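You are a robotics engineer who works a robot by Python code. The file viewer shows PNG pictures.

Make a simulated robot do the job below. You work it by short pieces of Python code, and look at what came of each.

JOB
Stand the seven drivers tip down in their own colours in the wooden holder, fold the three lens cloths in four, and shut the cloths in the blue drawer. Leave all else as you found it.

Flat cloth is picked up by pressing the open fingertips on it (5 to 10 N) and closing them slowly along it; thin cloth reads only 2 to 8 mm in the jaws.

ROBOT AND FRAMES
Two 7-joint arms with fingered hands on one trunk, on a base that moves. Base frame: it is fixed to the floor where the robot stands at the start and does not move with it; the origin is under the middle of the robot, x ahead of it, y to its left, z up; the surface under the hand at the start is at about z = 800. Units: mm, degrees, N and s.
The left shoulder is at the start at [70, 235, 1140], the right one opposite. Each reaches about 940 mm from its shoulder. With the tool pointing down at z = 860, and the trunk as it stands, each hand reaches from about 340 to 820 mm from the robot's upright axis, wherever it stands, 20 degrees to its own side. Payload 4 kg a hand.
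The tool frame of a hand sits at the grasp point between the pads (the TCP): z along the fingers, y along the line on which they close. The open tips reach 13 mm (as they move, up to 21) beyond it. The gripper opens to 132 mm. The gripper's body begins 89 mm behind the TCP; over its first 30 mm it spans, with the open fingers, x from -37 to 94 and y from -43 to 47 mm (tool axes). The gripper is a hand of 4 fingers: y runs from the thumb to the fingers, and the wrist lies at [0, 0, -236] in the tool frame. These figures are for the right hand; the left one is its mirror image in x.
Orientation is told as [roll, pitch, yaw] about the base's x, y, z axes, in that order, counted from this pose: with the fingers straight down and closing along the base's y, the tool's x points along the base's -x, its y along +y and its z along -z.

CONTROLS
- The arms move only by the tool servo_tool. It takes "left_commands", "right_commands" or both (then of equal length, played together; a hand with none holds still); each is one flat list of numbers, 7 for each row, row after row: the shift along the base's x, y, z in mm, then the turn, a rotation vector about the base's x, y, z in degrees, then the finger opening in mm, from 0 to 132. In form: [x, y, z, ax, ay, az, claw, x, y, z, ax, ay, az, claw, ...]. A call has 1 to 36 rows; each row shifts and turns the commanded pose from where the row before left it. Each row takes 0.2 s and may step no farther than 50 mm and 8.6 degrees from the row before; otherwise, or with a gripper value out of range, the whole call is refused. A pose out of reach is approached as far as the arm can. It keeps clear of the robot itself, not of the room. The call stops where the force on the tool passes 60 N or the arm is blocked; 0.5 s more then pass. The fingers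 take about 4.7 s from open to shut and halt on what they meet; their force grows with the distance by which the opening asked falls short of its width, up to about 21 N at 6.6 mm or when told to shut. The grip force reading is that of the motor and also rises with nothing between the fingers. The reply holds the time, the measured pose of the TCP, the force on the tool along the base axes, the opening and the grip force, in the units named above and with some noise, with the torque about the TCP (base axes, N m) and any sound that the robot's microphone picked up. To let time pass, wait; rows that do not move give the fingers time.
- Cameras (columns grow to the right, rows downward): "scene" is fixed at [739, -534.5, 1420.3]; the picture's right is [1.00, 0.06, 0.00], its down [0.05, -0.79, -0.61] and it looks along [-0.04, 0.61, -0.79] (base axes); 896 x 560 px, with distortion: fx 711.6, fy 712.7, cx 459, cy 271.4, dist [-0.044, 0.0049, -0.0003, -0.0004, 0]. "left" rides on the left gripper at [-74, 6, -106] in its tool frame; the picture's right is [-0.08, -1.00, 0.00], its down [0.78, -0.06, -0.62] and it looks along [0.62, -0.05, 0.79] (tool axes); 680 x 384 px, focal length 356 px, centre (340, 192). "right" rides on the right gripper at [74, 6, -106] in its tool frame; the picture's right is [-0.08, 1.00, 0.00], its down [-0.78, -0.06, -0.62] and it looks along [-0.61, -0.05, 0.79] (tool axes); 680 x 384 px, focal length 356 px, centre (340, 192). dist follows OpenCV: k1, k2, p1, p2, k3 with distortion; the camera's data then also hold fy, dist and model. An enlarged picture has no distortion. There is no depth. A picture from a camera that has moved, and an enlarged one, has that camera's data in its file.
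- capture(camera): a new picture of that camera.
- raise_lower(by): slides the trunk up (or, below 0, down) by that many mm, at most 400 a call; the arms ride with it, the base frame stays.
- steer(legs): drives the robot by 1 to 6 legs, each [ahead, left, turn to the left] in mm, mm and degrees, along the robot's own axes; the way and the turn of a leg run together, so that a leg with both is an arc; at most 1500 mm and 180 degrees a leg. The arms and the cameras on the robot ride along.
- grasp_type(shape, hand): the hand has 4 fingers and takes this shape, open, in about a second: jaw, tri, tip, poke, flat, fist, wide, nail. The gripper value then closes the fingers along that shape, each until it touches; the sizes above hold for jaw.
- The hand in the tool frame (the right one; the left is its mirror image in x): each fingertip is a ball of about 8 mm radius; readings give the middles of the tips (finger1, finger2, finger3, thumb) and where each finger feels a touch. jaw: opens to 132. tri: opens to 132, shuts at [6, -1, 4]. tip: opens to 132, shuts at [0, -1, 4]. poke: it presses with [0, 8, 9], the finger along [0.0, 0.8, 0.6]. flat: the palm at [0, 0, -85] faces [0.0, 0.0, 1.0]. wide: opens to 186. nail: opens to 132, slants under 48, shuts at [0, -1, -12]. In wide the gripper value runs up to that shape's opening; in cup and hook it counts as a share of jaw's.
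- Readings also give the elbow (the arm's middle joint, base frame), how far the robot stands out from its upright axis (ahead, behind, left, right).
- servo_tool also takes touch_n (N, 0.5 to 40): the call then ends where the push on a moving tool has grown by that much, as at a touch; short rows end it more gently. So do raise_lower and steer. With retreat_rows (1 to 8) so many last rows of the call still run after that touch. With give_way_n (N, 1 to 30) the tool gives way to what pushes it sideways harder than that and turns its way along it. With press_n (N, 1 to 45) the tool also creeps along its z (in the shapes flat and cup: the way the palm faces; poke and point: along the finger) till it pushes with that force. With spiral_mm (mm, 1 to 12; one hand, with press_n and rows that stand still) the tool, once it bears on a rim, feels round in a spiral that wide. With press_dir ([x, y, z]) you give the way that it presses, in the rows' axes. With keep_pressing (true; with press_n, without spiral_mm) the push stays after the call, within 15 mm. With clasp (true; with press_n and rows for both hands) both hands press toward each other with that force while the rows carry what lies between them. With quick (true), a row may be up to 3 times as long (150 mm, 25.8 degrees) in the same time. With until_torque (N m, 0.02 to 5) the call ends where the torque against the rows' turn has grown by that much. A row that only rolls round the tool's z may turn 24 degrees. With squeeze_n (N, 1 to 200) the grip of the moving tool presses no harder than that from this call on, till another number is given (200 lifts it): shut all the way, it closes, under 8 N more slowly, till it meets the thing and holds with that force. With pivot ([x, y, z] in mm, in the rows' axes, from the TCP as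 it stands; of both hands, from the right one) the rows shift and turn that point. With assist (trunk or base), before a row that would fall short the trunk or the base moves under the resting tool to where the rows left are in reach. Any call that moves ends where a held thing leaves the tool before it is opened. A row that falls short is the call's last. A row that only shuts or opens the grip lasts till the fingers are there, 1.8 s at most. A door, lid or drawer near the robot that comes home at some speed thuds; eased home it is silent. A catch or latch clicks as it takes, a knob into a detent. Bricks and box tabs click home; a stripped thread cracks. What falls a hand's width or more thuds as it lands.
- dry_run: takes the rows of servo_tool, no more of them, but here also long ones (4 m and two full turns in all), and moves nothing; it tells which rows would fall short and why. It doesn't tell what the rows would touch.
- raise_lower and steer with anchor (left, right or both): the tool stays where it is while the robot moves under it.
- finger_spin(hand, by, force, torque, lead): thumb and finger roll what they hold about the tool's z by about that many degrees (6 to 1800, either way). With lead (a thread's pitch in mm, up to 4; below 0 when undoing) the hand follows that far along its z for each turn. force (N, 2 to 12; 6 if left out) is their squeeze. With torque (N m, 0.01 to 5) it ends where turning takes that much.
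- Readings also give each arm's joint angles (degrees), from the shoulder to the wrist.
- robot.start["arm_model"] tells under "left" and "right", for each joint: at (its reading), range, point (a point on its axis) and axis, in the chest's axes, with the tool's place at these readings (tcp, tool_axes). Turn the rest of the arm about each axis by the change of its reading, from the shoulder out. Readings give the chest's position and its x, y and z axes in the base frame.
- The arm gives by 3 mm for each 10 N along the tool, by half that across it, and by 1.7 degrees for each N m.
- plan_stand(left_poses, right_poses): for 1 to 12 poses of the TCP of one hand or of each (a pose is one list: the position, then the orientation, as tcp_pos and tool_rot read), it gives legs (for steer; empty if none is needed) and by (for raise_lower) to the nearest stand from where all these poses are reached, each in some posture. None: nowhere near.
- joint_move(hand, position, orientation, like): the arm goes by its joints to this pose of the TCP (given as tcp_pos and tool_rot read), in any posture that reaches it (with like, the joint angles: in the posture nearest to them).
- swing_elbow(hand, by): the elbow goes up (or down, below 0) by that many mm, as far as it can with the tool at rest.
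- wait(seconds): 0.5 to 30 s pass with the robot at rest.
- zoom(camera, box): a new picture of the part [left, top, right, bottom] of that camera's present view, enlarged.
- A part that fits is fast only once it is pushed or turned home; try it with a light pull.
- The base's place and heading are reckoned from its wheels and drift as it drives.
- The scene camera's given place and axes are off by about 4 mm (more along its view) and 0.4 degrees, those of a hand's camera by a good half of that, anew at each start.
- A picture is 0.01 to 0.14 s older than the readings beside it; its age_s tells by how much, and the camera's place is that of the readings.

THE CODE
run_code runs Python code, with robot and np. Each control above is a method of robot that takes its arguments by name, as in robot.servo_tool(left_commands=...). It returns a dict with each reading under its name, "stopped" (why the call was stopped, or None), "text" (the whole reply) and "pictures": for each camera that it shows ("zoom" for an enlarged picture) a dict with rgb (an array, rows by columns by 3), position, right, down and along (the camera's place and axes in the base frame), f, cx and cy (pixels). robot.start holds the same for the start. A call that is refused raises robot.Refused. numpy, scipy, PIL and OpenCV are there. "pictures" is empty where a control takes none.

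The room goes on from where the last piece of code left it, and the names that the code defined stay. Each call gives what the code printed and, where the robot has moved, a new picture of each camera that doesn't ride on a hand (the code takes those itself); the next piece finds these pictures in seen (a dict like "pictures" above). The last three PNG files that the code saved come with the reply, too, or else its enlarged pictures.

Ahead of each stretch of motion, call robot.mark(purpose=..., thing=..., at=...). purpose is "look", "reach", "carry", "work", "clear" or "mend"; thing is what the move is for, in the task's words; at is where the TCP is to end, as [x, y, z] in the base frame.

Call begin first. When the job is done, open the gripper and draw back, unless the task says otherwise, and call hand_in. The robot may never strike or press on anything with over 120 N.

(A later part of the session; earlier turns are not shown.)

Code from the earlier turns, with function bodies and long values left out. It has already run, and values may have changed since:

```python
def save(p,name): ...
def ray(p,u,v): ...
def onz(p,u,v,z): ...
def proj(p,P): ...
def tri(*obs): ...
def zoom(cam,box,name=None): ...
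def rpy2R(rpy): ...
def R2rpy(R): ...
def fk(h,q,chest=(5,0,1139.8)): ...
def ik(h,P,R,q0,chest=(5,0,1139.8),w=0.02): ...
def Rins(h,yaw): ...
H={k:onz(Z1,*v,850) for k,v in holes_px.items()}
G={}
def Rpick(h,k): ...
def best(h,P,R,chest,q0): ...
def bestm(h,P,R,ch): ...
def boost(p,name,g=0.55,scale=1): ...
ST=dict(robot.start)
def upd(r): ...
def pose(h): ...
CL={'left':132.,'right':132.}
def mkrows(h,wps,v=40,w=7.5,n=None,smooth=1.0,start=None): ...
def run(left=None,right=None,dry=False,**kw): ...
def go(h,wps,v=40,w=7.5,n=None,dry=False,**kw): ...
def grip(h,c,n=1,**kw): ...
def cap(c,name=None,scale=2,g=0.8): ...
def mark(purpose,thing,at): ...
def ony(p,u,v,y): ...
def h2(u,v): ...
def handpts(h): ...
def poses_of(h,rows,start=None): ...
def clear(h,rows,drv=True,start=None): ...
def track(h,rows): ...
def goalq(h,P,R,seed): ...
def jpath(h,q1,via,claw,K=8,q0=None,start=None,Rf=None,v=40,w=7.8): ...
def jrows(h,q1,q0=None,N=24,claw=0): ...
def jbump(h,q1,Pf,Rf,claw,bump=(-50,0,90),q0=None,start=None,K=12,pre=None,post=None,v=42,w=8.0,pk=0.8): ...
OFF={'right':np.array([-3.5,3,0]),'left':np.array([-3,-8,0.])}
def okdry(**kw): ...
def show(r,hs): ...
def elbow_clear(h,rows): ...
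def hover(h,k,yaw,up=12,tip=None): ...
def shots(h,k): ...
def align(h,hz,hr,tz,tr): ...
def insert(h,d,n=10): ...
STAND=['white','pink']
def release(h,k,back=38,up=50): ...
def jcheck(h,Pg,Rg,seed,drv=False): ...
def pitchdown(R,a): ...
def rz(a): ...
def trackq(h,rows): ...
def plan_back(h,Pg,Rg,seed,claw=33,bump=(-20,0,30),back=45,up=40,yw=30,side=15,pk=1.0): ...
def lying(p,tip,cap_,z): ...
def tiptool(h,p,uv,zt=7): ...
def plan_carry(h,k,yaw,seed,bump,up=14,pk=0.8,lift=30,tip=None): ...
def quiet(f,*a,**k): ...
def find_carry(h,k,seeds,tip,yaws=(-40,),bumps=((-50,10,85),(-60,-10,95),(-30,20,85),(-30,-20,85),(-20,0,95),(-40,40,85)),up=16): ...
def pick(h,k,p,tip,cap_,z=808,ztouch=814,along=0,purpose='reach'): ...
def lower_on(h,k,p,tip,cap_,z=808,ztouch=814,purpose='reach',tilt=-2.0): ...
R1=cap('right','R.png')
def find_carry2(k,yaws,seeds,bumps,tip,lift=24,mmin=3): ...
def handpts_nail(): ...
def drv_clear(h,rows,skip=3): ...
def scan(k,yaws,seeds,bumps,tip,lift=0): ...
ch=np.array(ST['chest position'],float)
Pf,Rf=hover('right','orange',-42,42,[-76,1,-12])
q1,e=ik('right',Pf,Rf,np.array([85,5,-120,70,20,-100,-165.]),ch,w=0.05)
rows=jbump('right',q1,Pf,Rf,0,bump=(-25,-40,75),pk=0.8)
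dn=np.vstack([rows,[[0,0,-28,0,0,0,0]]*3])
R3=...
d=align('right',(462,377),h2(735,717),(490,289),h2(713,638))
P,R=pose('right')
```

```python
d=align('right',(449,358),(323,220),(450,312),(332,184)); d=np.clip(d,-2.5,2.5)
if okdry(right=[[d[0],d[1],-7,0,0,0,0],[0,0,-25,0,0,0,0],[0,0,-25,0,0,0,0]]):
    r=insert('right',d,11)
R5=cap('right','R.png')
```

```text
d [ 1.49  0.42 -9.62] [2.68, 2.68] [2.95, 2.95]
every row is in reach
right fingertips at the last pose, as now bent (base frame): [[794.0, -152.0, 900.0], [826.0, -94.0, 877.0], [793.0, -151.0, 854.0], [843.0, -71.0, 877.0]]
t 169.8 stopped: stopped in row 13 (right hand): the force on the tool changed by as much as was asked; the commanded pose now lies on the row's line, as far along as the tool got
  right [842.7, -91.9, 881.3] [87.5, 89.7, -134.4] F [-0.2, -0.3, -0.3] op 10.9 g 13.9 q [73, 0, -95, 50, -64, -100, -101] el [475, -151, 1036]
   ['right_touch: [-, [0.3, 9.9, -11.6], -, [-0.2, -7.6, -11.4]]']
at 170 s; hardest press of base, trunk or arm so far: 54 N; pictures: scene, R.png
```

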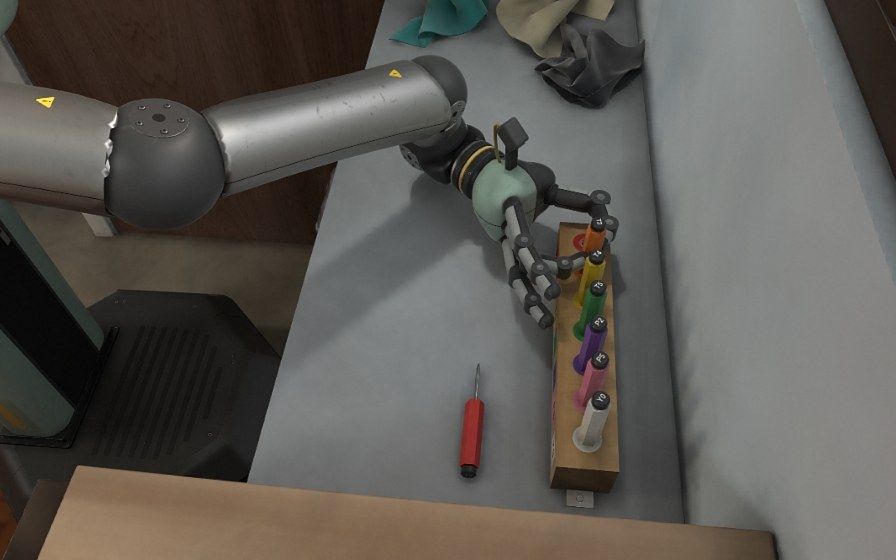

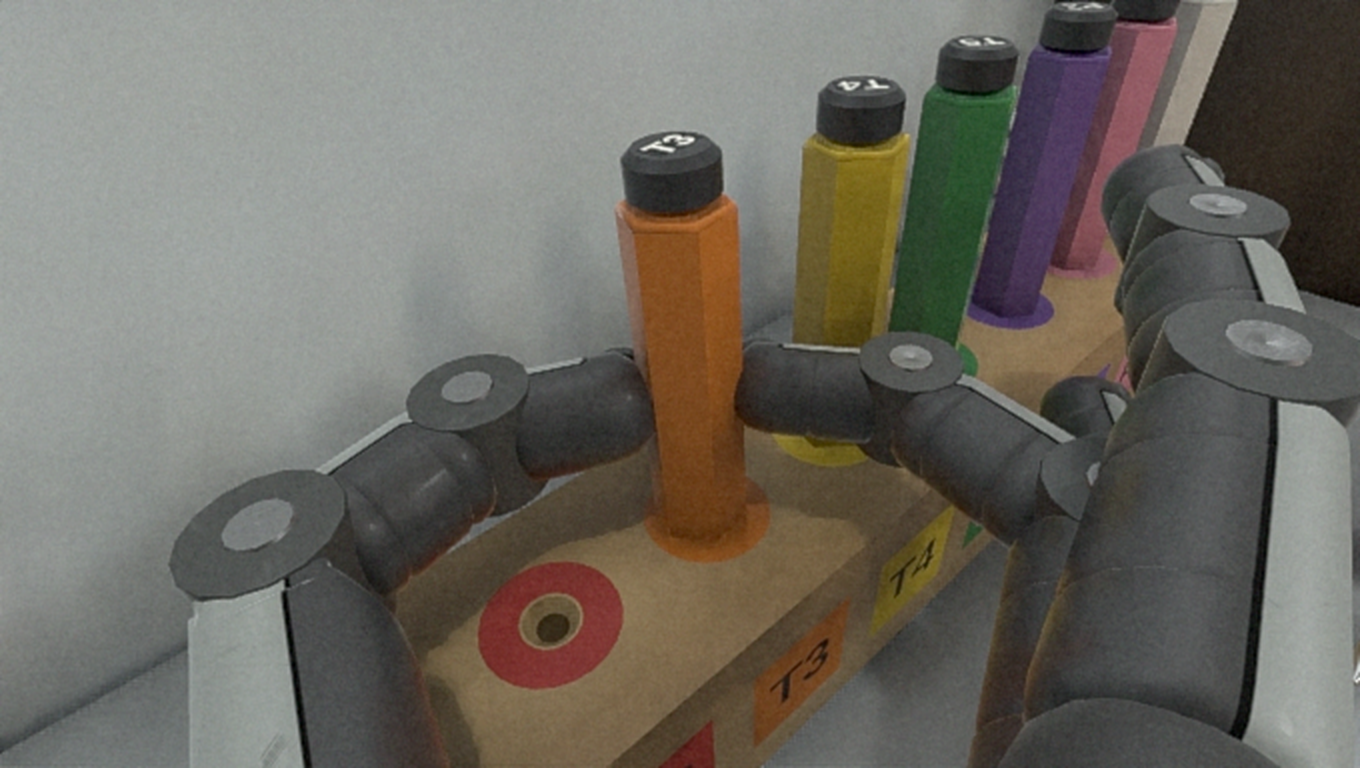

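```python
STAND.append('orange')
P,R=pose('right'); Zt=zoom('scene',[540,160,660,270],'z1.png')
def toolpt(p,uv,P,R,x):
    o,d=ray(p,*h2(*uv)); o=R.T@(o-P); d=R.T@d; return o+d*(x-o[0])/d[0]
for uv in [(258,523),(170,560),(467,386),(186,620)]: print(uv,toolpt(R5,uv,P,R,11))
P1_=np.array([601.8,98.7,842.2]); R1_=rpy2R([0.3,-0.1,58.8])
for uv in [(220,543),(130,580),(409,386)]: print(uv,toolpt(R1,uv,P1_,R1_,11))
Pg=G['red']+OFF['right']+[0,4,45]; Rg=Rpick('right','red'); print(Pg)
def handpts_nail():
    return [(np.array(p,float),r) for p,r in [((0,22,-11),9),((0,42,-12),10),((0,-24,-13),9),((0,-44,-14),11),((0,-52,-42),13),((23,90,-2),11),((-23,90,-2),11),((-23,78,3),9),((-23,80,-30),11),((74,6,-106),24),((0,0,-110),45),((-75,0,-12),1),((-35,0,-12),9),((30,0,-12),9)]]
rows,ok=plan_back('right',Pg+[-8,0,0],Rg,[110,38,-128,80,-66,22,-44],claw=28,bump=(-75,0,55),yw=28,side=15,back=50,up=45)
```

```text
(258, 523) [ 11.   -52.39 -47.86]
(170, 560) [ 11.   -60.61 -52.95]
(467, 386) [ 11.   -32.36 -22.71]
(186, 620) [ 11.   -53.91 -61.33]
(220, 543) [ 11.   -52.63 -52.36]
(130, 580) [ 11.   -60.55 -57.07]
(409, 386) [ 11.   -38.79 -24.16]
[ 729.62 -250.26  853.5 ]
q0 [  87.   12. -112.   88.  -72.  -92.  -86.]
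[ 111.   28. -130.   68.  -69.   28.  -49.] 0.0 15
[833. -83. 886.] [809. -54. 918.] [ 784. -115.  910.] [ 748. -187.  892.] [ 721. -233.  874.] [ 713. -252.  858.] [ 720. -251.  853.] 20
{'wall': 81, 'table': 13, 'shelf': 10, 'holder': 22, 'left': 486}
standing drivers 19
elbow: cabinet 9 left wall 496 q end [  38.    0.   12.   87.  -20. -112. -169.] [ 382. -192.  885.]
right hand would fall short: row 15, 16, 17, 18, 19 (row 15: joint 6, 7 at its end (1 is at the shoulder); short by 8.0 mm and 8.0 degrees; another posture of the arm reaches the last pose; with assist the robot looks for a place from which the rows are in reach)
right fingertips at the last pose, as now bent (base frame): [[643.0, -270.0, 850.0], [708.0, -249.0, 865.0], [645.0, -224.0, 851.0], [737.0, -250.0, 868.0]]
at 170 s; hardest press of base, trunk or arm so far: 54 N; pictures: scene, z1.png
```

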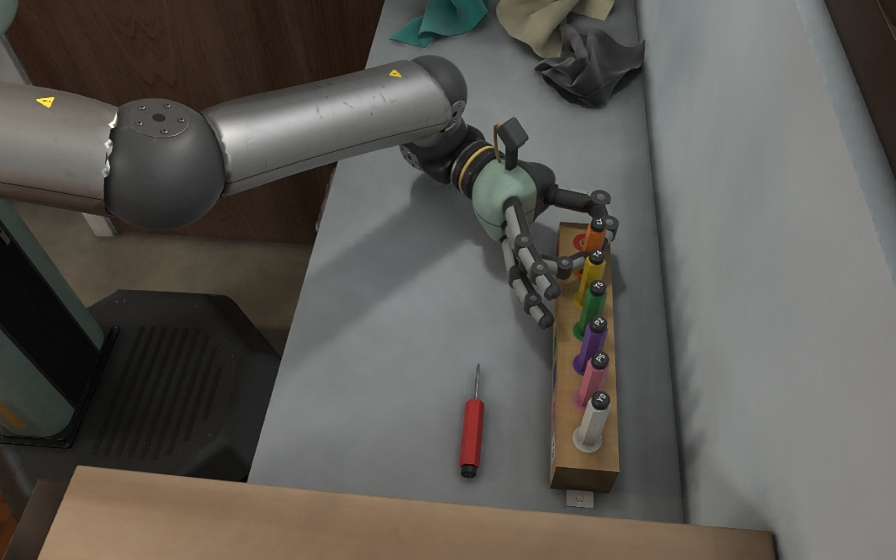

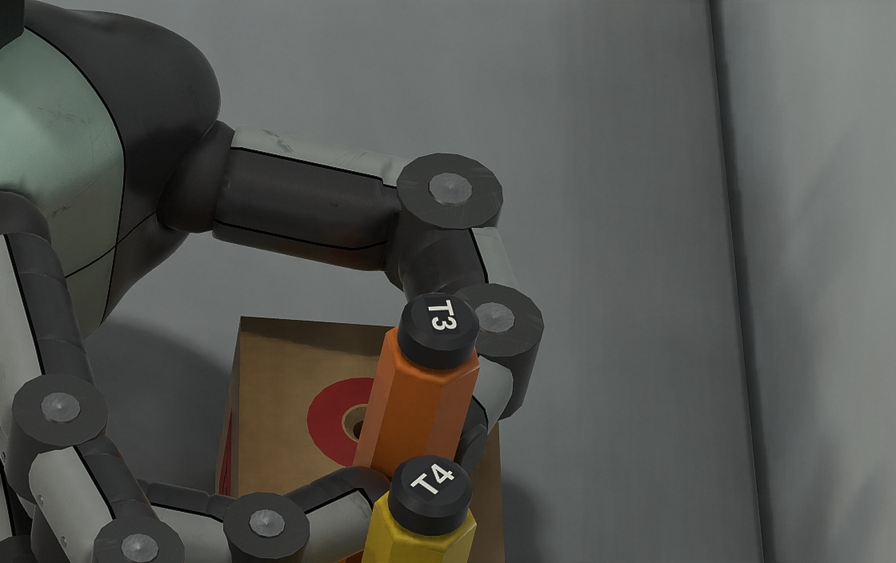

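```python
best_=None
for yw,side,back,up in [(40,15,55,45),(45,10,60,40),(38,0,55,35),(50,20,60,45)]:
    (rows,ok),txt=quiet(plan_back,'right',Pg+[-6,0,0],Rg,[110,38,-128,80,-66,22,-44],claw=28,bump=(-55,0,45),yw=yw,side=side,back=back,up=up)
    c=CL['right'];CL['right']=28; m,_=quiet(drv_clear,'right',rows,2); CL['right']=c
    print(yw,ok,round(m)); 
    if ok and m>8: print(txt); best_=rows; break
if best_ is not None:
    mark('clear','orange driver',pose('right')[0]-pose('right')[1][:,2]*55); r=grip('right',28,2); print(r['right_fingertips'])
    mark('reach','red driver',Pg); r=run(right=best_); R1=cap('right','R.png')
```

```text
40 True 13
q0 [ 105.    4. -141.   97.  -53.  -80.  -76.]
[ 110.   28. -130.   68.  -69.   28.  -49.] 0.0 15
[835. -85. 885.] [815. -59. 908.] [803. -65. 924.] [ 792. -142.  914.] [ 768. -204.  898.] [ 744. -242.  878.] [ 728. -256.  860.] [ 724. -252.  854.] 23
{'wall': 78, 'table': 12, 'shelf': 10, 'holder': 20, 'left': 489}
standing drivers 13
elbow: cabinet 107 left wall 498 q end [ 102.   31. -112.   63.  -81.   17.  -57.] [ 453. -337. 1198.]
every row is in reach
right fingertips at the last pose, as now bent (base frame): [[645.0, -270.0, 850.0], [710.0, -249.0, 865.0], [647.0, -224.0, 851.0], [739.0, -250.0, 868.0]]

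t 171.3 stopped: None
  right [842.8, -91.8, 881.6] [98.5, 89.8, -123.4] F [0.2, -0.1, -0.3] op 28.3 g 0.0 q [73, 0, -95, 50, -64, -100, -101] el [475, -151, 1036]
   ['left_mean force: [-0.71, -0.07, -0.04]', 'right_mean force: [0.08, -0.07, -0.46]']
[[22.6, 101.1, -11.4], [-0.4, 23.2, -11.6], [-22.1, 101.5, -12.4], [0.2, -24.1, -12.2]]
t 176.4 stopped: None
  right [723.4, -250.1, 854.0] [-0.1, -0.1, 87.8] F [-0.3, -0.1, 0.1] op 27.8 g 0.1 q [108, 30, -122, 68, -74, 23, -52] el [447, -338, 1222]
at 176 s; hardest press of base, trunk or arm so far: 54 N; pictures: scene, R.png
```

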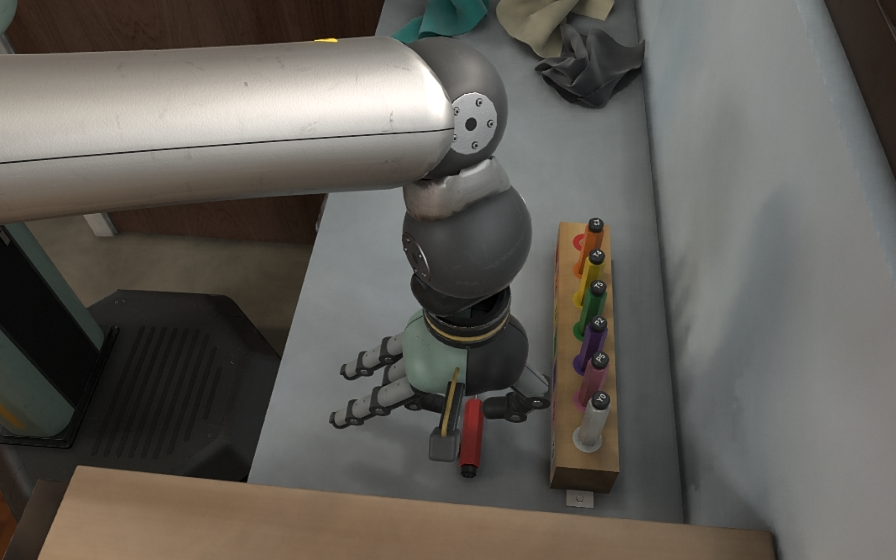

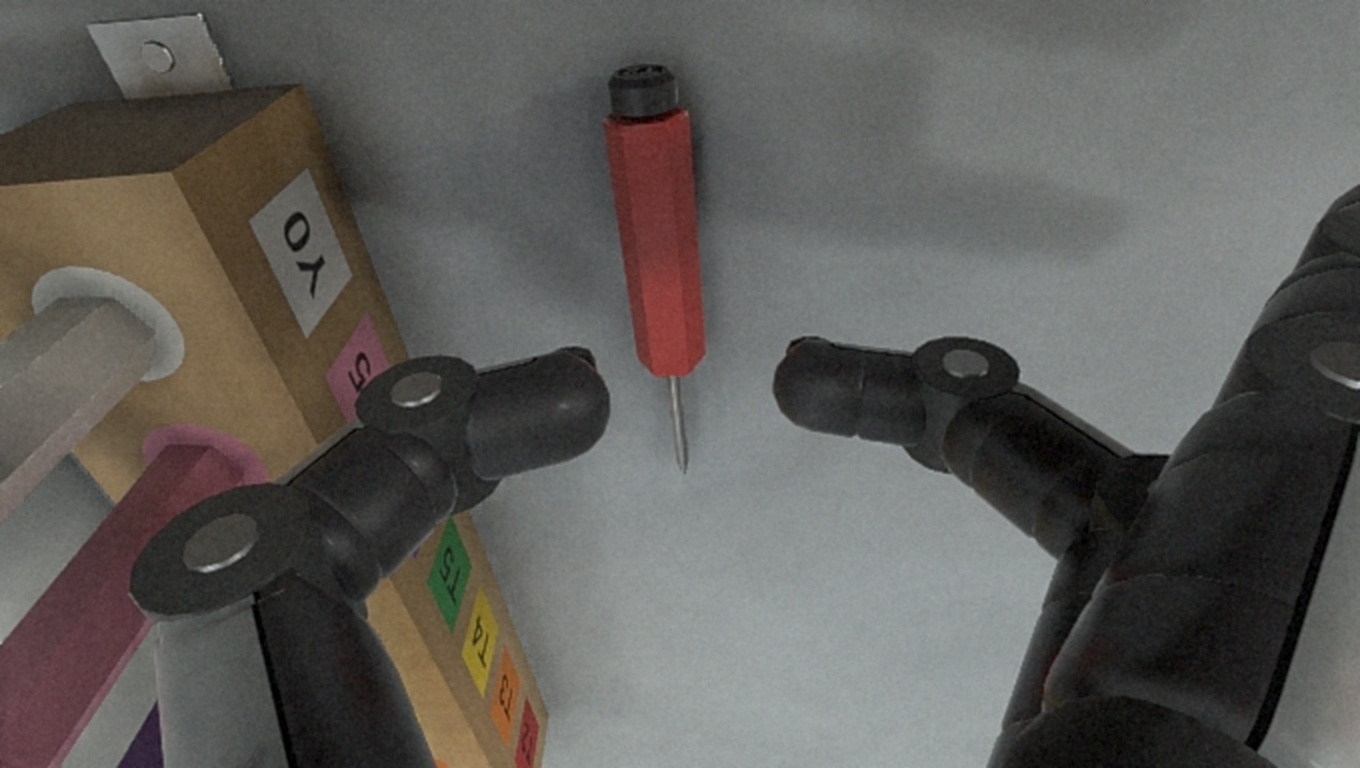

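```python
g,a=lying(R1,(685,472),(642,73),808); R=rpy2R([0,0,a]); dd=np.array([np.cos(np.radians(a)),np.sin(np.radians(a)),0]); g=g+R[:,1]*1.0+dd*4
print('holder face',onz(R1,*h2(302,87),800),onz(R1,*h2(548,715),800))
mark('reach','red driver',[g[0],g[1],797])
r=go('right',[([g[0],g[1],830],R,28),([g[0],g[1],805],R,28)],v=15)
if not r['stopped']:
    r=run(right=[[0,0,-3,0,0,0,28]]*5,touch_n=2.5)
    r=run(right=[[0,0,0,0,0,0,28],[0,0,0,0,0,0,0],[0,0,0,0,0,0,0]],press_n=3,squeeze_n=12); print(r['right_fingertips'])
    R2=cap('right','R.png')
```

```text
len 114.1 ang 87.9 g [ 729.13 -249.58  808.  ]
holder face [ 801.74 -287.72  800.  ] [811.67 -15.36 800.  ]
t 178.7 stopped: None
  right [728.4, -244.9, 804.8] [0.0, 0.0, 88.0] F [-0.3, 0.0, 0.1] op 27.8 g 0.1 q [102, 29, -122, 65, -70, 21, -51] el [457, -330, 1193]
t 180.2 stopped: stopped in row 5 (right hand): the force on the tool changed by as much as was asked; the commanded pose now lies on the row's line, as far along as the tool got
  right [728.8, -244.7, 798.1] [0.0, 0.0, 88.0] F [-0.1, -0.1, 0.5] op 27.8 g 0.0 q [102, 29, -122, 64, -70, 20, -52] el [459, -329, 1189]
   ['right_touch: [-, [-1.4, 17.0, -2.2], -, -]']
t 182.1 stopped: None
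  right [727.1, -245.0, 798.4] [0.7, 0.0, 87.9] F [-2.9, -0.2, 5.6] op 12.2 g 11.7 q [102, 28, -122, 64, -70, 21, -52] el [460, -326, 1189]
   ['left_mean force: [-0.32, 0.05, -0.27]', 'right_mean force: [-0.85, 0.01, 2.92]', 'right_touch: [[23.4, 97.1, -1.2], [-0.4, 7.0, -14.5], [-23.1, 96.9, -1.2], [0.0, -11.3, -11.5]]']
[[22.9, 96.4, -6.6], [0.1, 12.5, -13.3], [-23.1, 96.7, -6.6], [0.7, -16.7, -12.3]]
at 182 s; hardest press of base, trunk or arm so far: 54 N; pictures: scene, R.png
```

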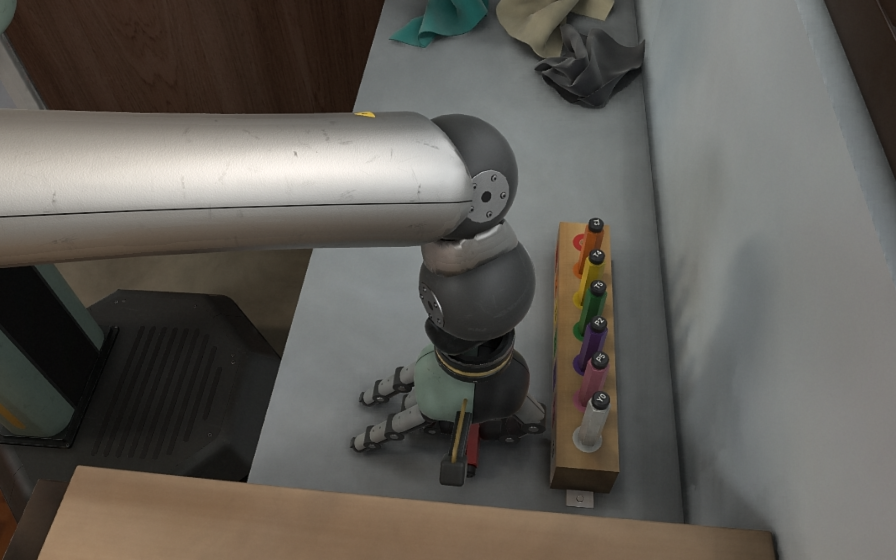

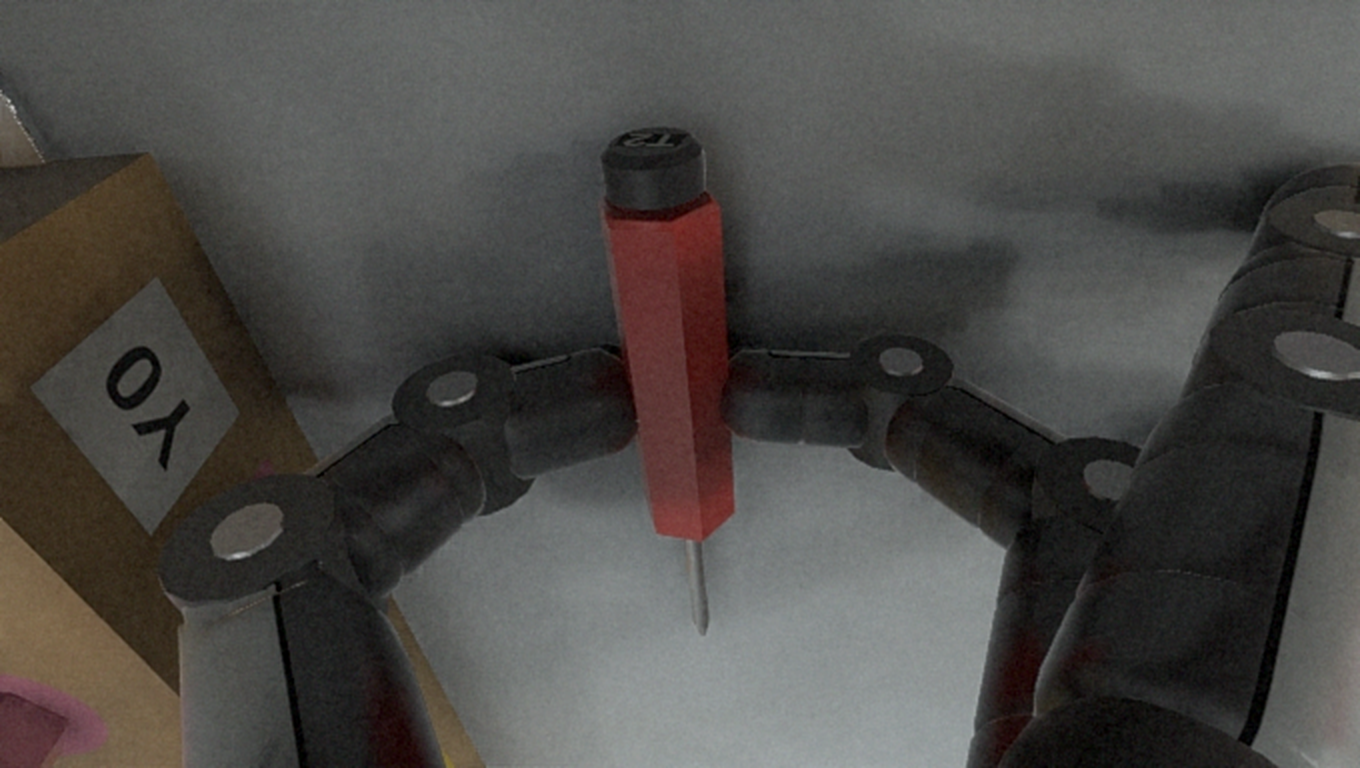

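```python
ch=np.array(ST['chest position'],float); P,R=pose('right'); tp=tiptool('right',R2,(703,636),-13); print(tp)
P1=P+[-12,8,45]; q0,_=ik('right',P1,R,np.array(ST['right_joint angles'],float),ch,w=0.1); sel=None
for yaw in (-42,-38):
    Pf,Rf=hover('right','red',yaw,36,[-76,0,-12.5]); Pf=Pf+[-2,-3,0]; q1,e=ik('right',Pf,Rf,np.array([85,5,-120,70,20,-100,-165.]),ch,w=0.05)
    for b in ((-60,20,90),(-70,0,100),(-50,-20,100),(-80,30,110),(-40,-40,110)):
        rows=jbump('right',q1,Pf,Rf,0,bump=b,q0=q0,pre=[(P+[-2,0,15],R,0),(P1,R,0)],pk=0.75)
        ok,t=quiet(okdry,right=np.vstack([rows,[[0,0,-27,0,0,0,0]]*3])); m,_=quiet(drv_clear,'right',rows,0); print(yaw,b,ok,round(m),len(rows),q1.round(0))
        if ok and m>10: sel=rows; break
    if sel is not None: break
if sel is not None:
    clear('right',sel); print([P.round(0).tolist() for P,R in poses_of('right',sel)[::3]]); elbow_clear('right',sel)
    mark('carry','red driver',Pf); r=run(right=sel,squeeze_n=14); Zr=zoom('right',[290,280,430,380],'z2.png'); Z=zoom('scene',[530,170,650,270],'z1.png')
```

```text
[-74.26  -1.02 -13.  ]
-42 (-60, 20, 90) True -9 21 [  79.    5. -106.   66.    9. -104. -169.]
-42 (-70, 0, 100) True -2 21 [  79.    5. -106.   66.    9. -104. -169.]
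-42 (-50, -20, 100) True -11 21 [  79.    5. -106.   66.    9. -104. -169.]
-42 (-80, 30, 110) True 12 21 [  79.    5. -106.   66.    9. -104. -169.]
{'wall': 39, 'table': -2, 'shelf': 15, 'holder': 12, 'left': 450}
[[725.0, -245.0, 813.0], [727.0, -211.0, 876.0], [763.0, -167.0, 915.0], [810.0, -115.0, 951.0], [855.0, -63.0, 988.0], [880.0, -32.0, 1012.0], [862.0, -44.0, 984.0]]
elbow: cabinet 141 left wall 413 q end [  98.  -20. -144.   50.  -81.  -38.  -62.] [ 464.  -49. 1161.]
t 186.8 stopped: None
  right [846.8, -54.2, 954.9] [98.0, 89.5, -123.4] F [0.2, -0.1, -0.2] op 10.4 g 13.9 q [77, -8, -86, 42, -83, -103, -91] el [476, -105, 1068]
   ['right_touch: [-, [0.3, 6.8, -12.8], -, [0.4, -10.5, -10.3]]']
at 187 s; hardest press of base, trunk or arm so far: 54 N; pictures: scene, z2.png, z1.png
```

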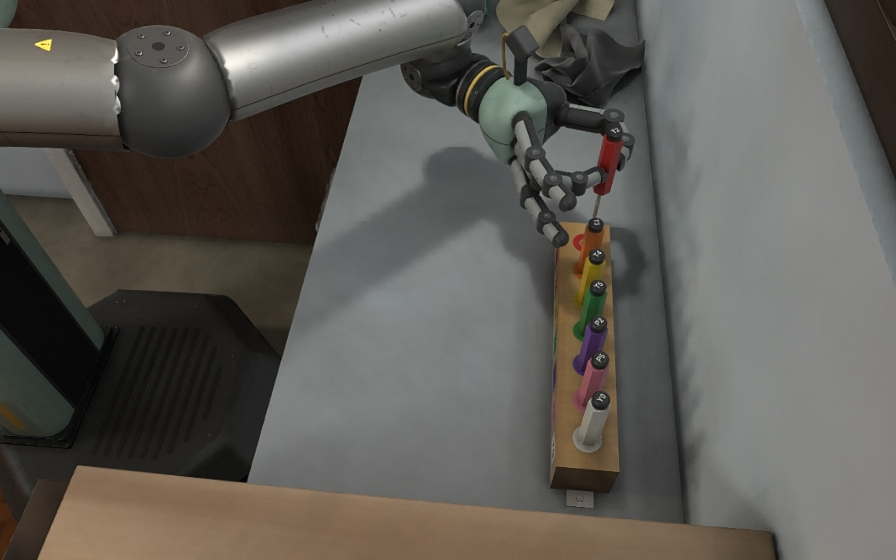

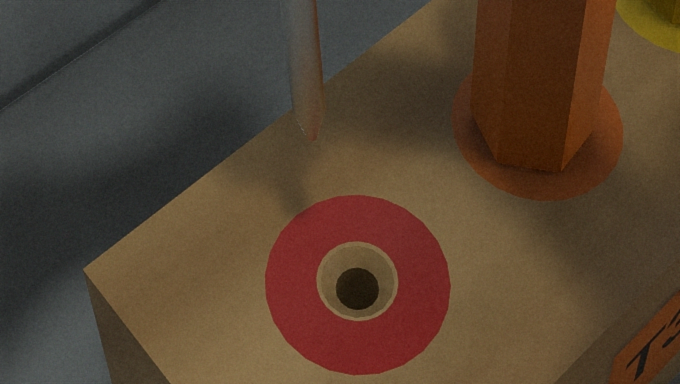

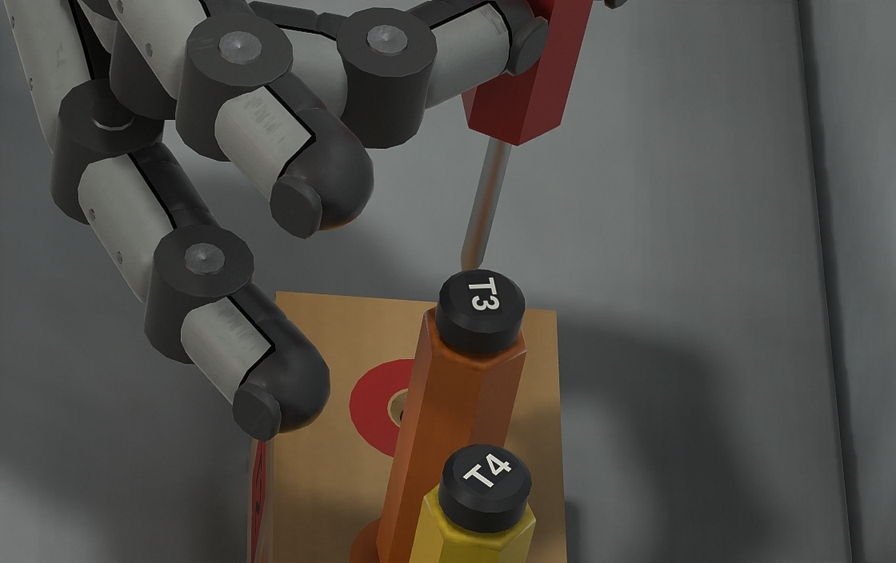

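```python
hz=proj(Z,H['red']); print(hz)
d=align('right',hz,(357,281),(468,277),(313,141))
P,R=pose('right'); r=go('right',[(P+[d[0],d[1],d[2]+8],None,0)],v=12)
Z,Zr=shots('right','red'); Zr=zoom('right',[290,270,430,370],'z2.png')
```

```text
[418.01 409.93]
d [ -3.91  -3.16 -33.09] [2.69, 2.69] [3.36, 3.36]
t 188.9 stopped: None
  right [841.8, -58.8, 929.8] [89.6, 89.6, -131.7] F [-0.2, -0.3, -0.6] op 9.9 g 14.0 q [74, -4, -87, 48, -74, -105, -99] el [476, -128, 1050]
   ['right_touch: [-, [0.1, 7.7, -12.4], -, [-0.1, -9.9, -10.3]]']
at 189 s; hardest press of base, trunk or arm so far: 54 N; pictures: scene, z1.png, z2.png
```

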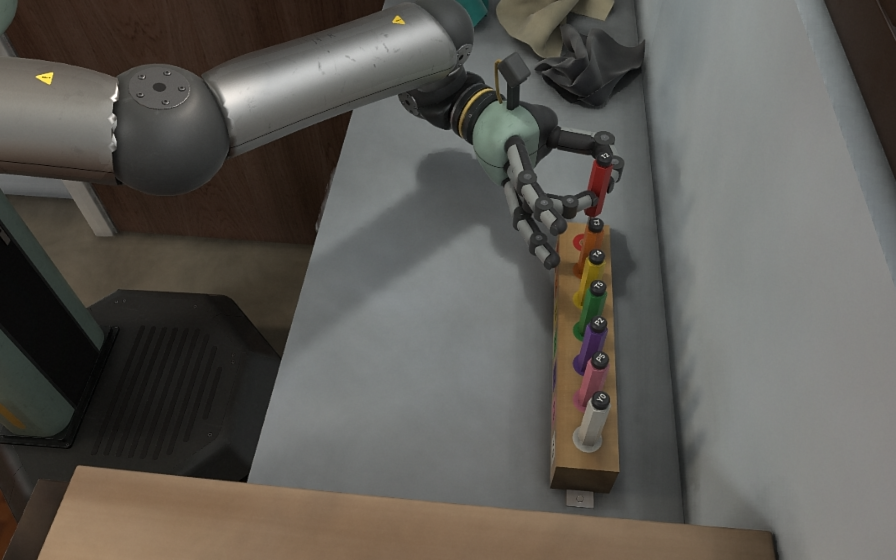

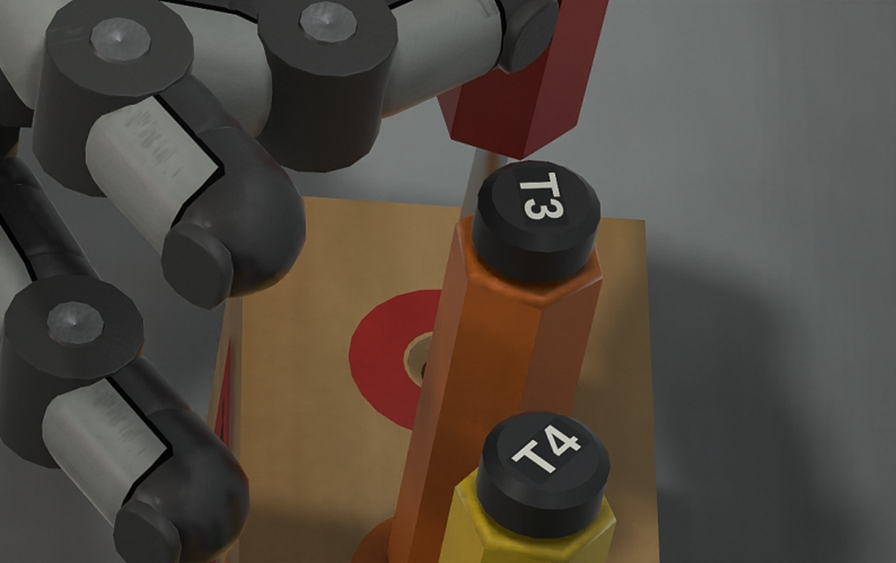

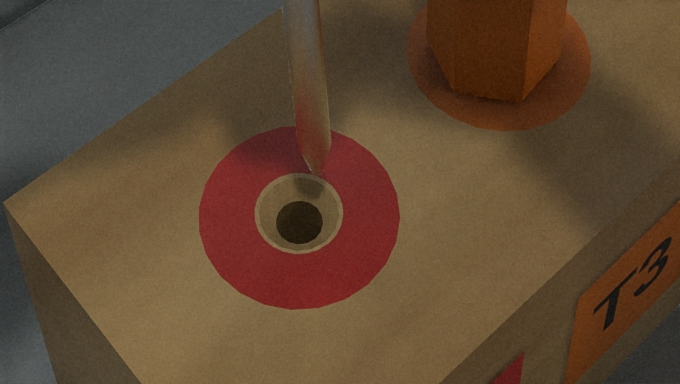

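```python
d=align('right',proj(Z,H['red']),(299,213),(447,330),(318,177)); d=np.clip(d,-3,3)
if okdry(right=[[d[0],d[1],-7,0,0,0,0],[0,0,-25,0,0,0,0],[0,0,-22,0,0,0,0]]):
    r=run(right=[[d[0],d[1],-2,0,0,0,0]]+[[0,0,-5,0,0,0,0]]*11,touch_n=4)
R5=cap('right','R.png'); Lc=cap('left','L.png')
```

```text
d [ 1.63  1.83 -8.23] [2.88, 2.88] [3.28, 3.28]
every row is in reach
right fingertips at the last pose, as now bent (base frame): [[795.0, -117.0, 900.0], [827.0, -60.0, 876.0], [795.0, -117.0, 854.0], [844.0, -36.0, 876.0]]
t 192.0 stopped: stopped in row 12 (right hand): the force on the tool changed by as much as was asked; the commanded pose now lies on the row's line, as far along as the tool got
  right [842.6, -56.1, 880.0] [85.9, 89.6, -135.3] F [-0.4, -0.4, 0.9] op 9.9 g 13.3 q [73, -7, -98, 43, -63, -98, -101] el [470, -113, 1039]
   ['right_touch: [-, [0.5, 8.0, -12.2], -, [-0.3, -10.0, -10.6]]']
at 192 s; hardest press of base, trunk or arm so far: 54 N; pictures: scene, R.png, L.png
```

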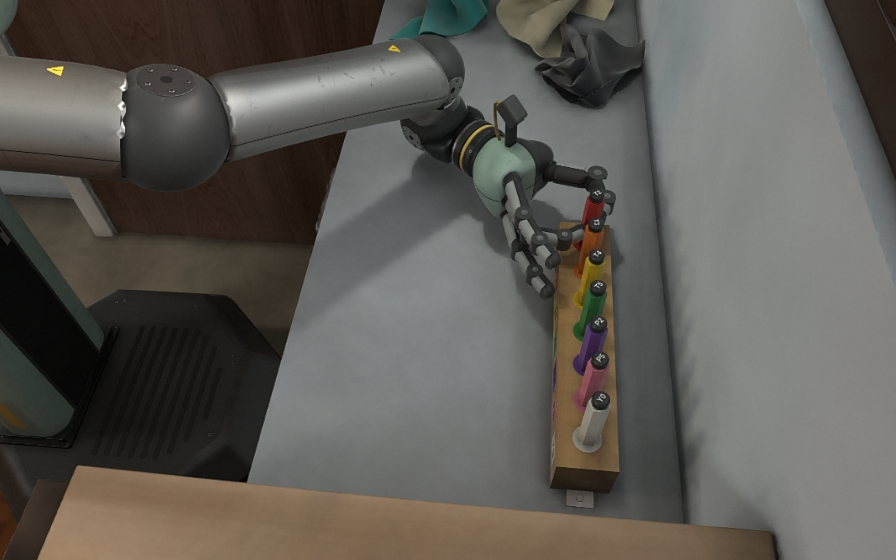

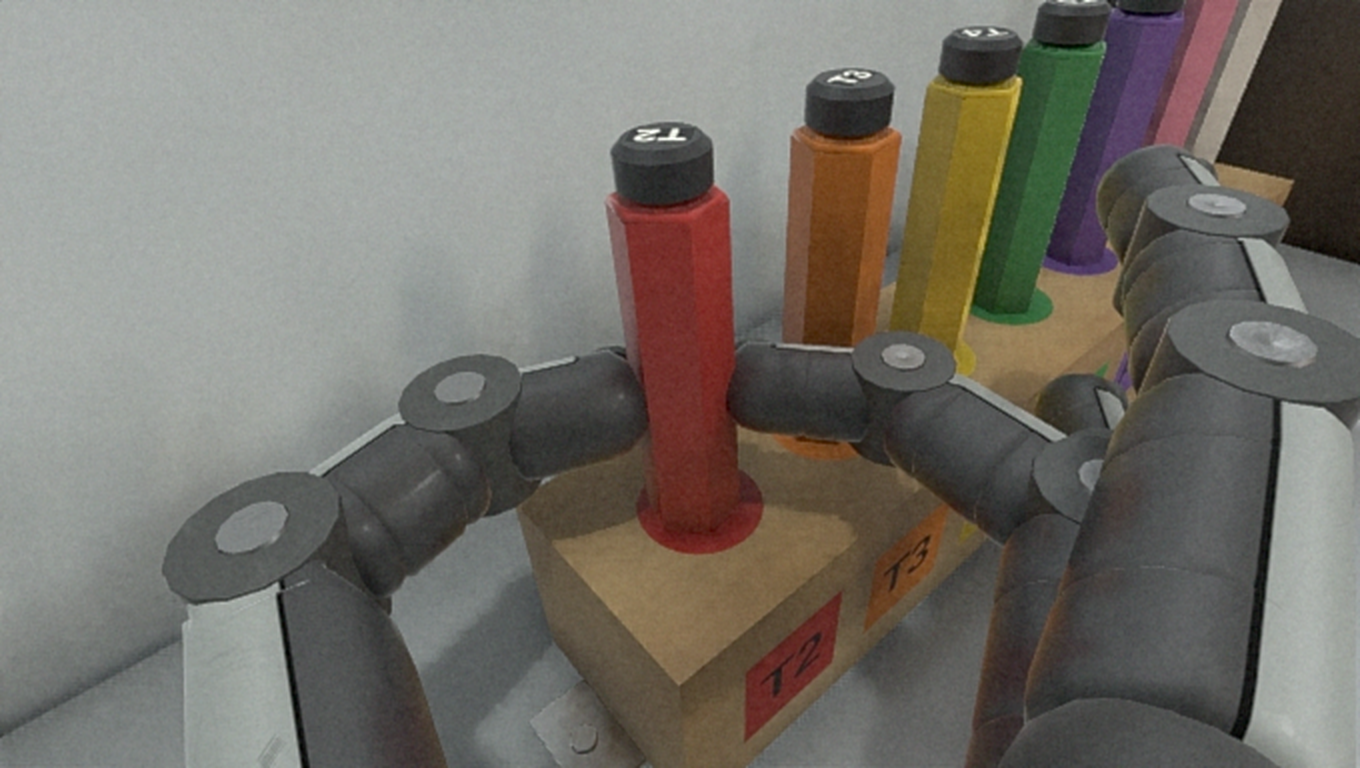

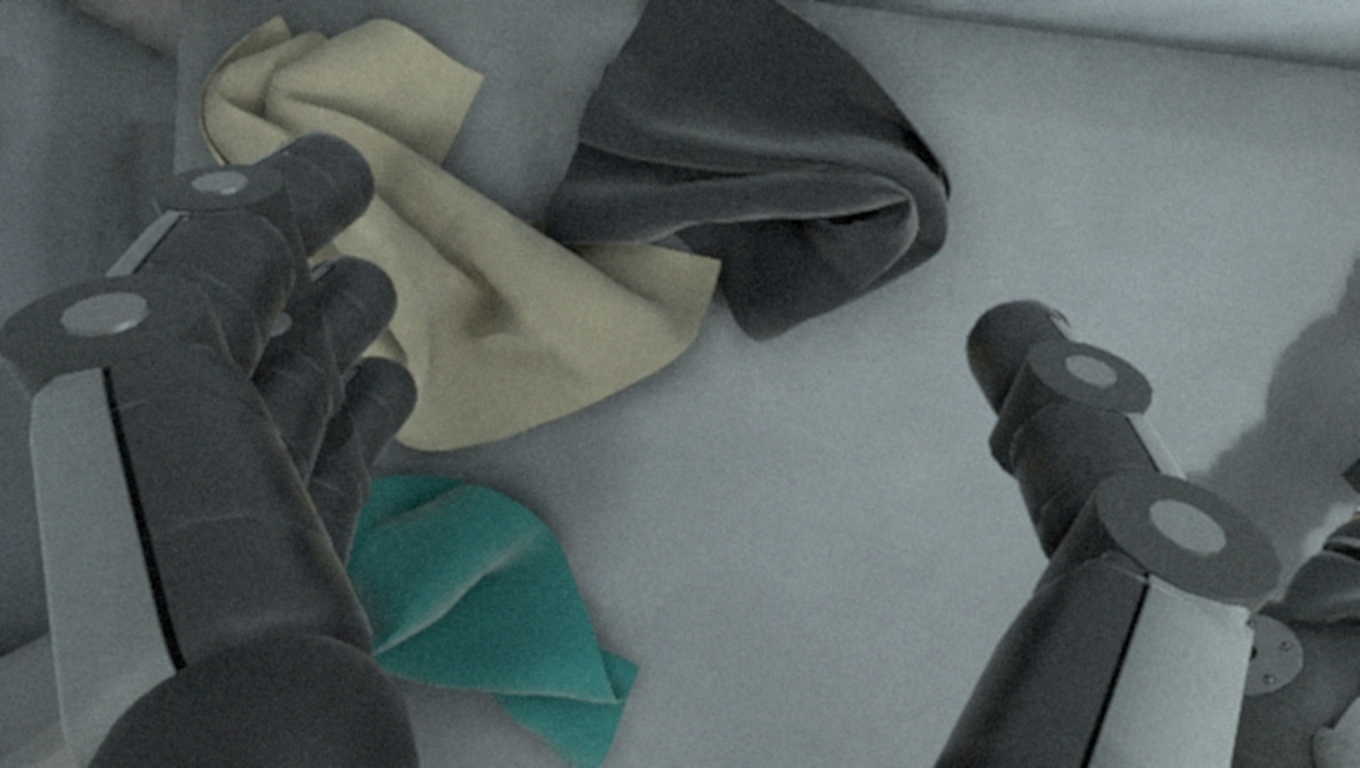

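```python
STAND.append('red')
Za=zoom('left',[80,0,400,240]); boost(Za,'z1.png',0.7,2)
Zb=zoom('left',[250,0,500,190]); boost(Zb,'z2.png',0.45,2)
Zc=zoom('scene',[490,0,660,115]); boost(Zc,'z3.png',0.5,1.5)
print(Lc['position'])
for n,uv in dict(beige1=(720,262),beige2=(485,76),beige3=(281,17),beige_e=(420,447),dark1=(757,340),dark_r=(950,190),teal1=(638,668),teal2=(597,768),tbl=(178,100),wall=(1000,25)).items(): print(n,onz(Lc,*h2(*uv),803))
```

```text
[ 797.1  346.1 1114.7]
beige1 [818.1  317.09 803.  ]
beige2 [887.69 420.48 803.  ]
beige3 [904.35 503.47 803.  ]
beige_e [729.25 443.04 803.  ]
dark1 [785.41 298.37 803.  ]
dark_r [855.76 219.15 803.  ]
teal1 [631.59 341.69 803.  ]
teal2 [581.79 357.88 803.  ]
tbl [868.44 544.56 803.  ]
wall [925.53 204.93 803.  ]
at 192 s; hardest press of base, trunk or arm so far: 54 N; pictures: z1.png, z2.png, z3.png
```

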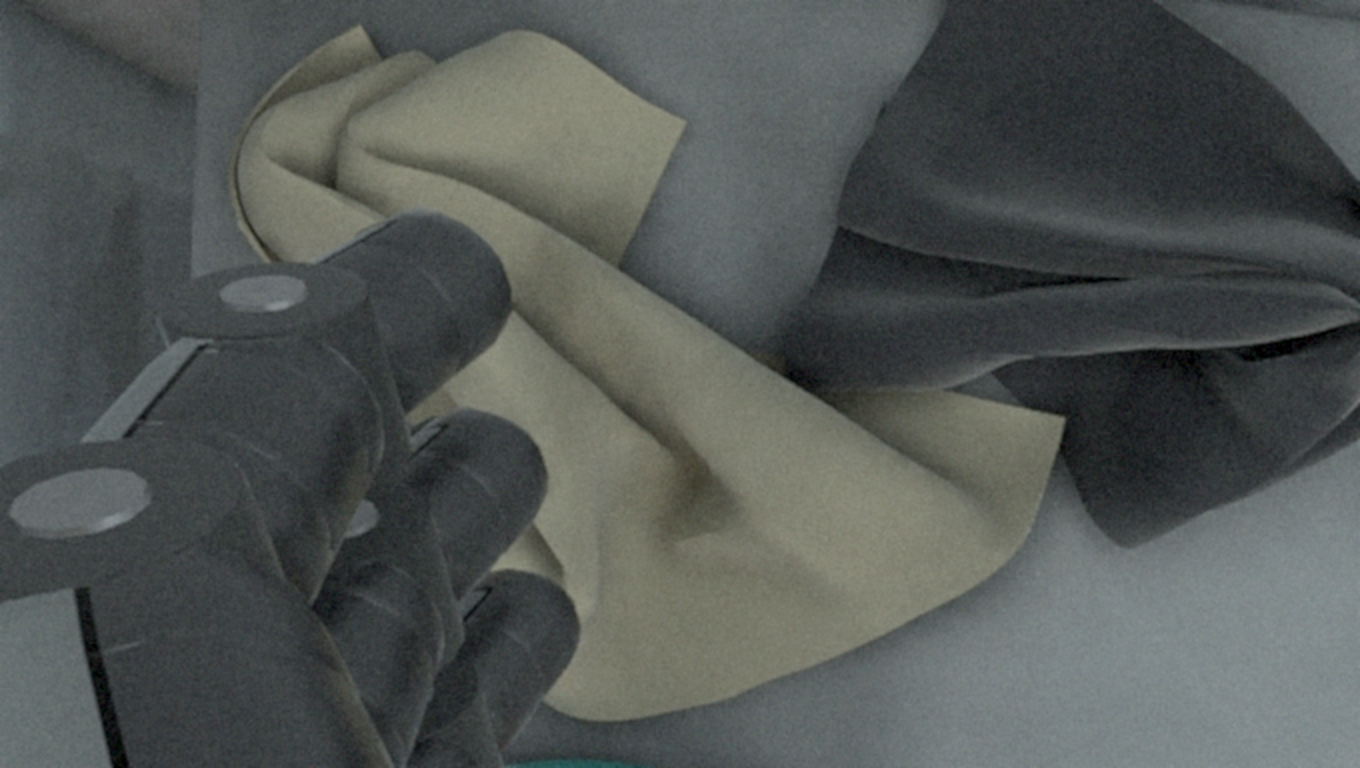

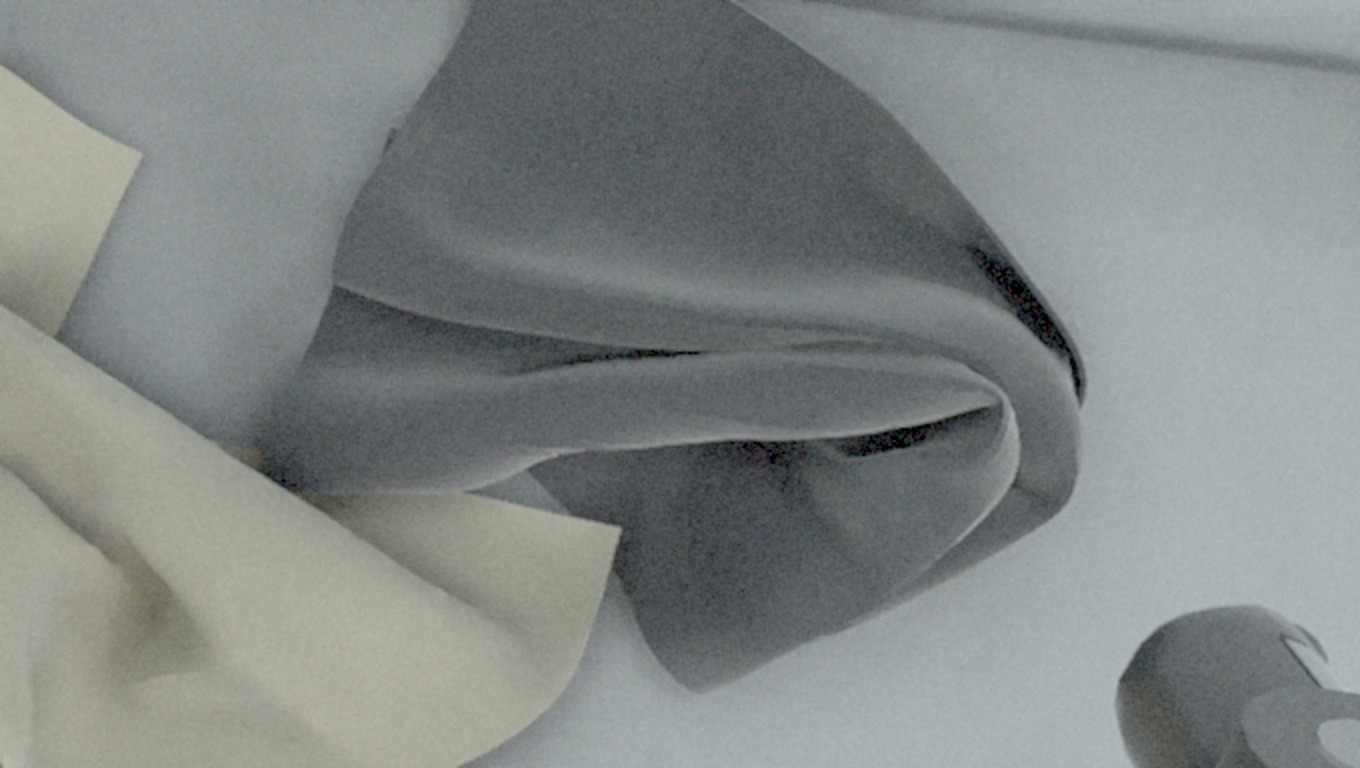

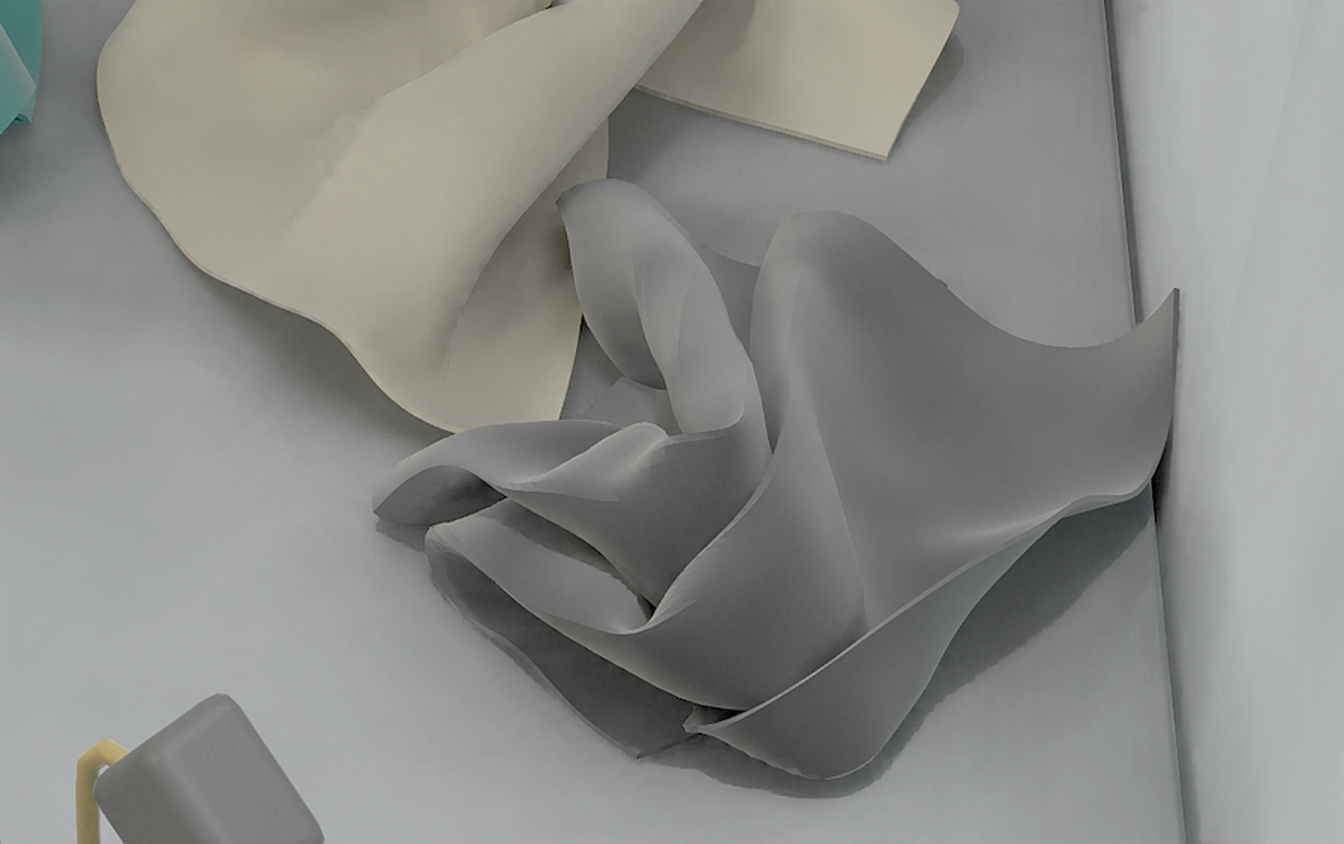

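```python
Pw=np.array([490,-50,905.]); Rw=rpy2R([0,0,15]); sel=None
for yw,side,back,up in [(40,15,55,45),(45,10,60,40),(38,0,55,35),(50,20,60,45)]:
    (rows,ok),txt=quiet(plan_back,'right',Pw,Rw,[118,30,-120,120,-60,10,60],claw=lambda t:28+40*t,bump=(-40,0,25),yw=yw,side=side,back=back,up=up)
    c=CL['right'];CL['right']=28; m,_=quiet(drv_clear,'right',rows,2); CL['right']=c
    print(yw,ok,round(m))
    if ok and m>8: print(txt); sel=rows; break
Pl=np.array([603,368,885.]); Rl=rpy2R([0,0,30])
rl=mkrows('left',[(Pl,Rl,34)],v=25,n=16); clear('left',rl,False); elbow_clear('left',rl); okdry(left=rl,right=sel)
```

```text
40 True 15
q0 [ 103.    2. -137.   94.  -55.  -80.  -79.]
[ 129.   24. -121.  125.  -59.   22.   82.] 0.0 19
[835. -49. 883.] [814. -23. 907.] [795.  -9. 922.] [771. -21. 912.] [739. -29. 903.] [702. -34. 896.] [660. -37. 891.] [616. -38. 888.] [571. -40. 890.] [524. -45. 897.] [490. -50. 905.] 31
{'wall': 80, 'table': 10, 'shelf': 229, 'holder': 21, 'left': 456}
standing drivers 15
elbow: cabinet 94 left wall 462 q end [111.  30. -99. 123. -81.  16.  78.] [ 441. -330. 1250.]
every row is in reach
right fingertips at the last pose, as now bent (base frame): [[449.0, 18.0, 902.0], [487.0, -38.0, 915.0], [493.0, 30.0, 901.0], [495.0, -66.0, 918.0]]

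{'wall': 127, 'table': 70, 'shelf': 631, 'holder': 336, 'left': 175}
elbow: cabinet 688 left wall 16 q end [ 120.   48. -124.  101.  -76.   17. -100.] [ 371.  527. 1252.]
every row is in reach
left fingertips at the last pose, as now bent (base frame): [[591.0, 434.0, 881.0], [572.0, 422.0, 881.0], [552.0, 410.0, 881.0], [635.0, 311.0, 882.0]]
right fingertips at the last pose, as now bent (base frame): [[449.0, 18.0, 902.0], [487.0, -38.0, 915.0], [493.0, 30.0, 901.0], [495.0, -66.0, 918.0]]
at 192 s; hardest press of base, trunk or arm so far: 54 N; pictures: scene
```

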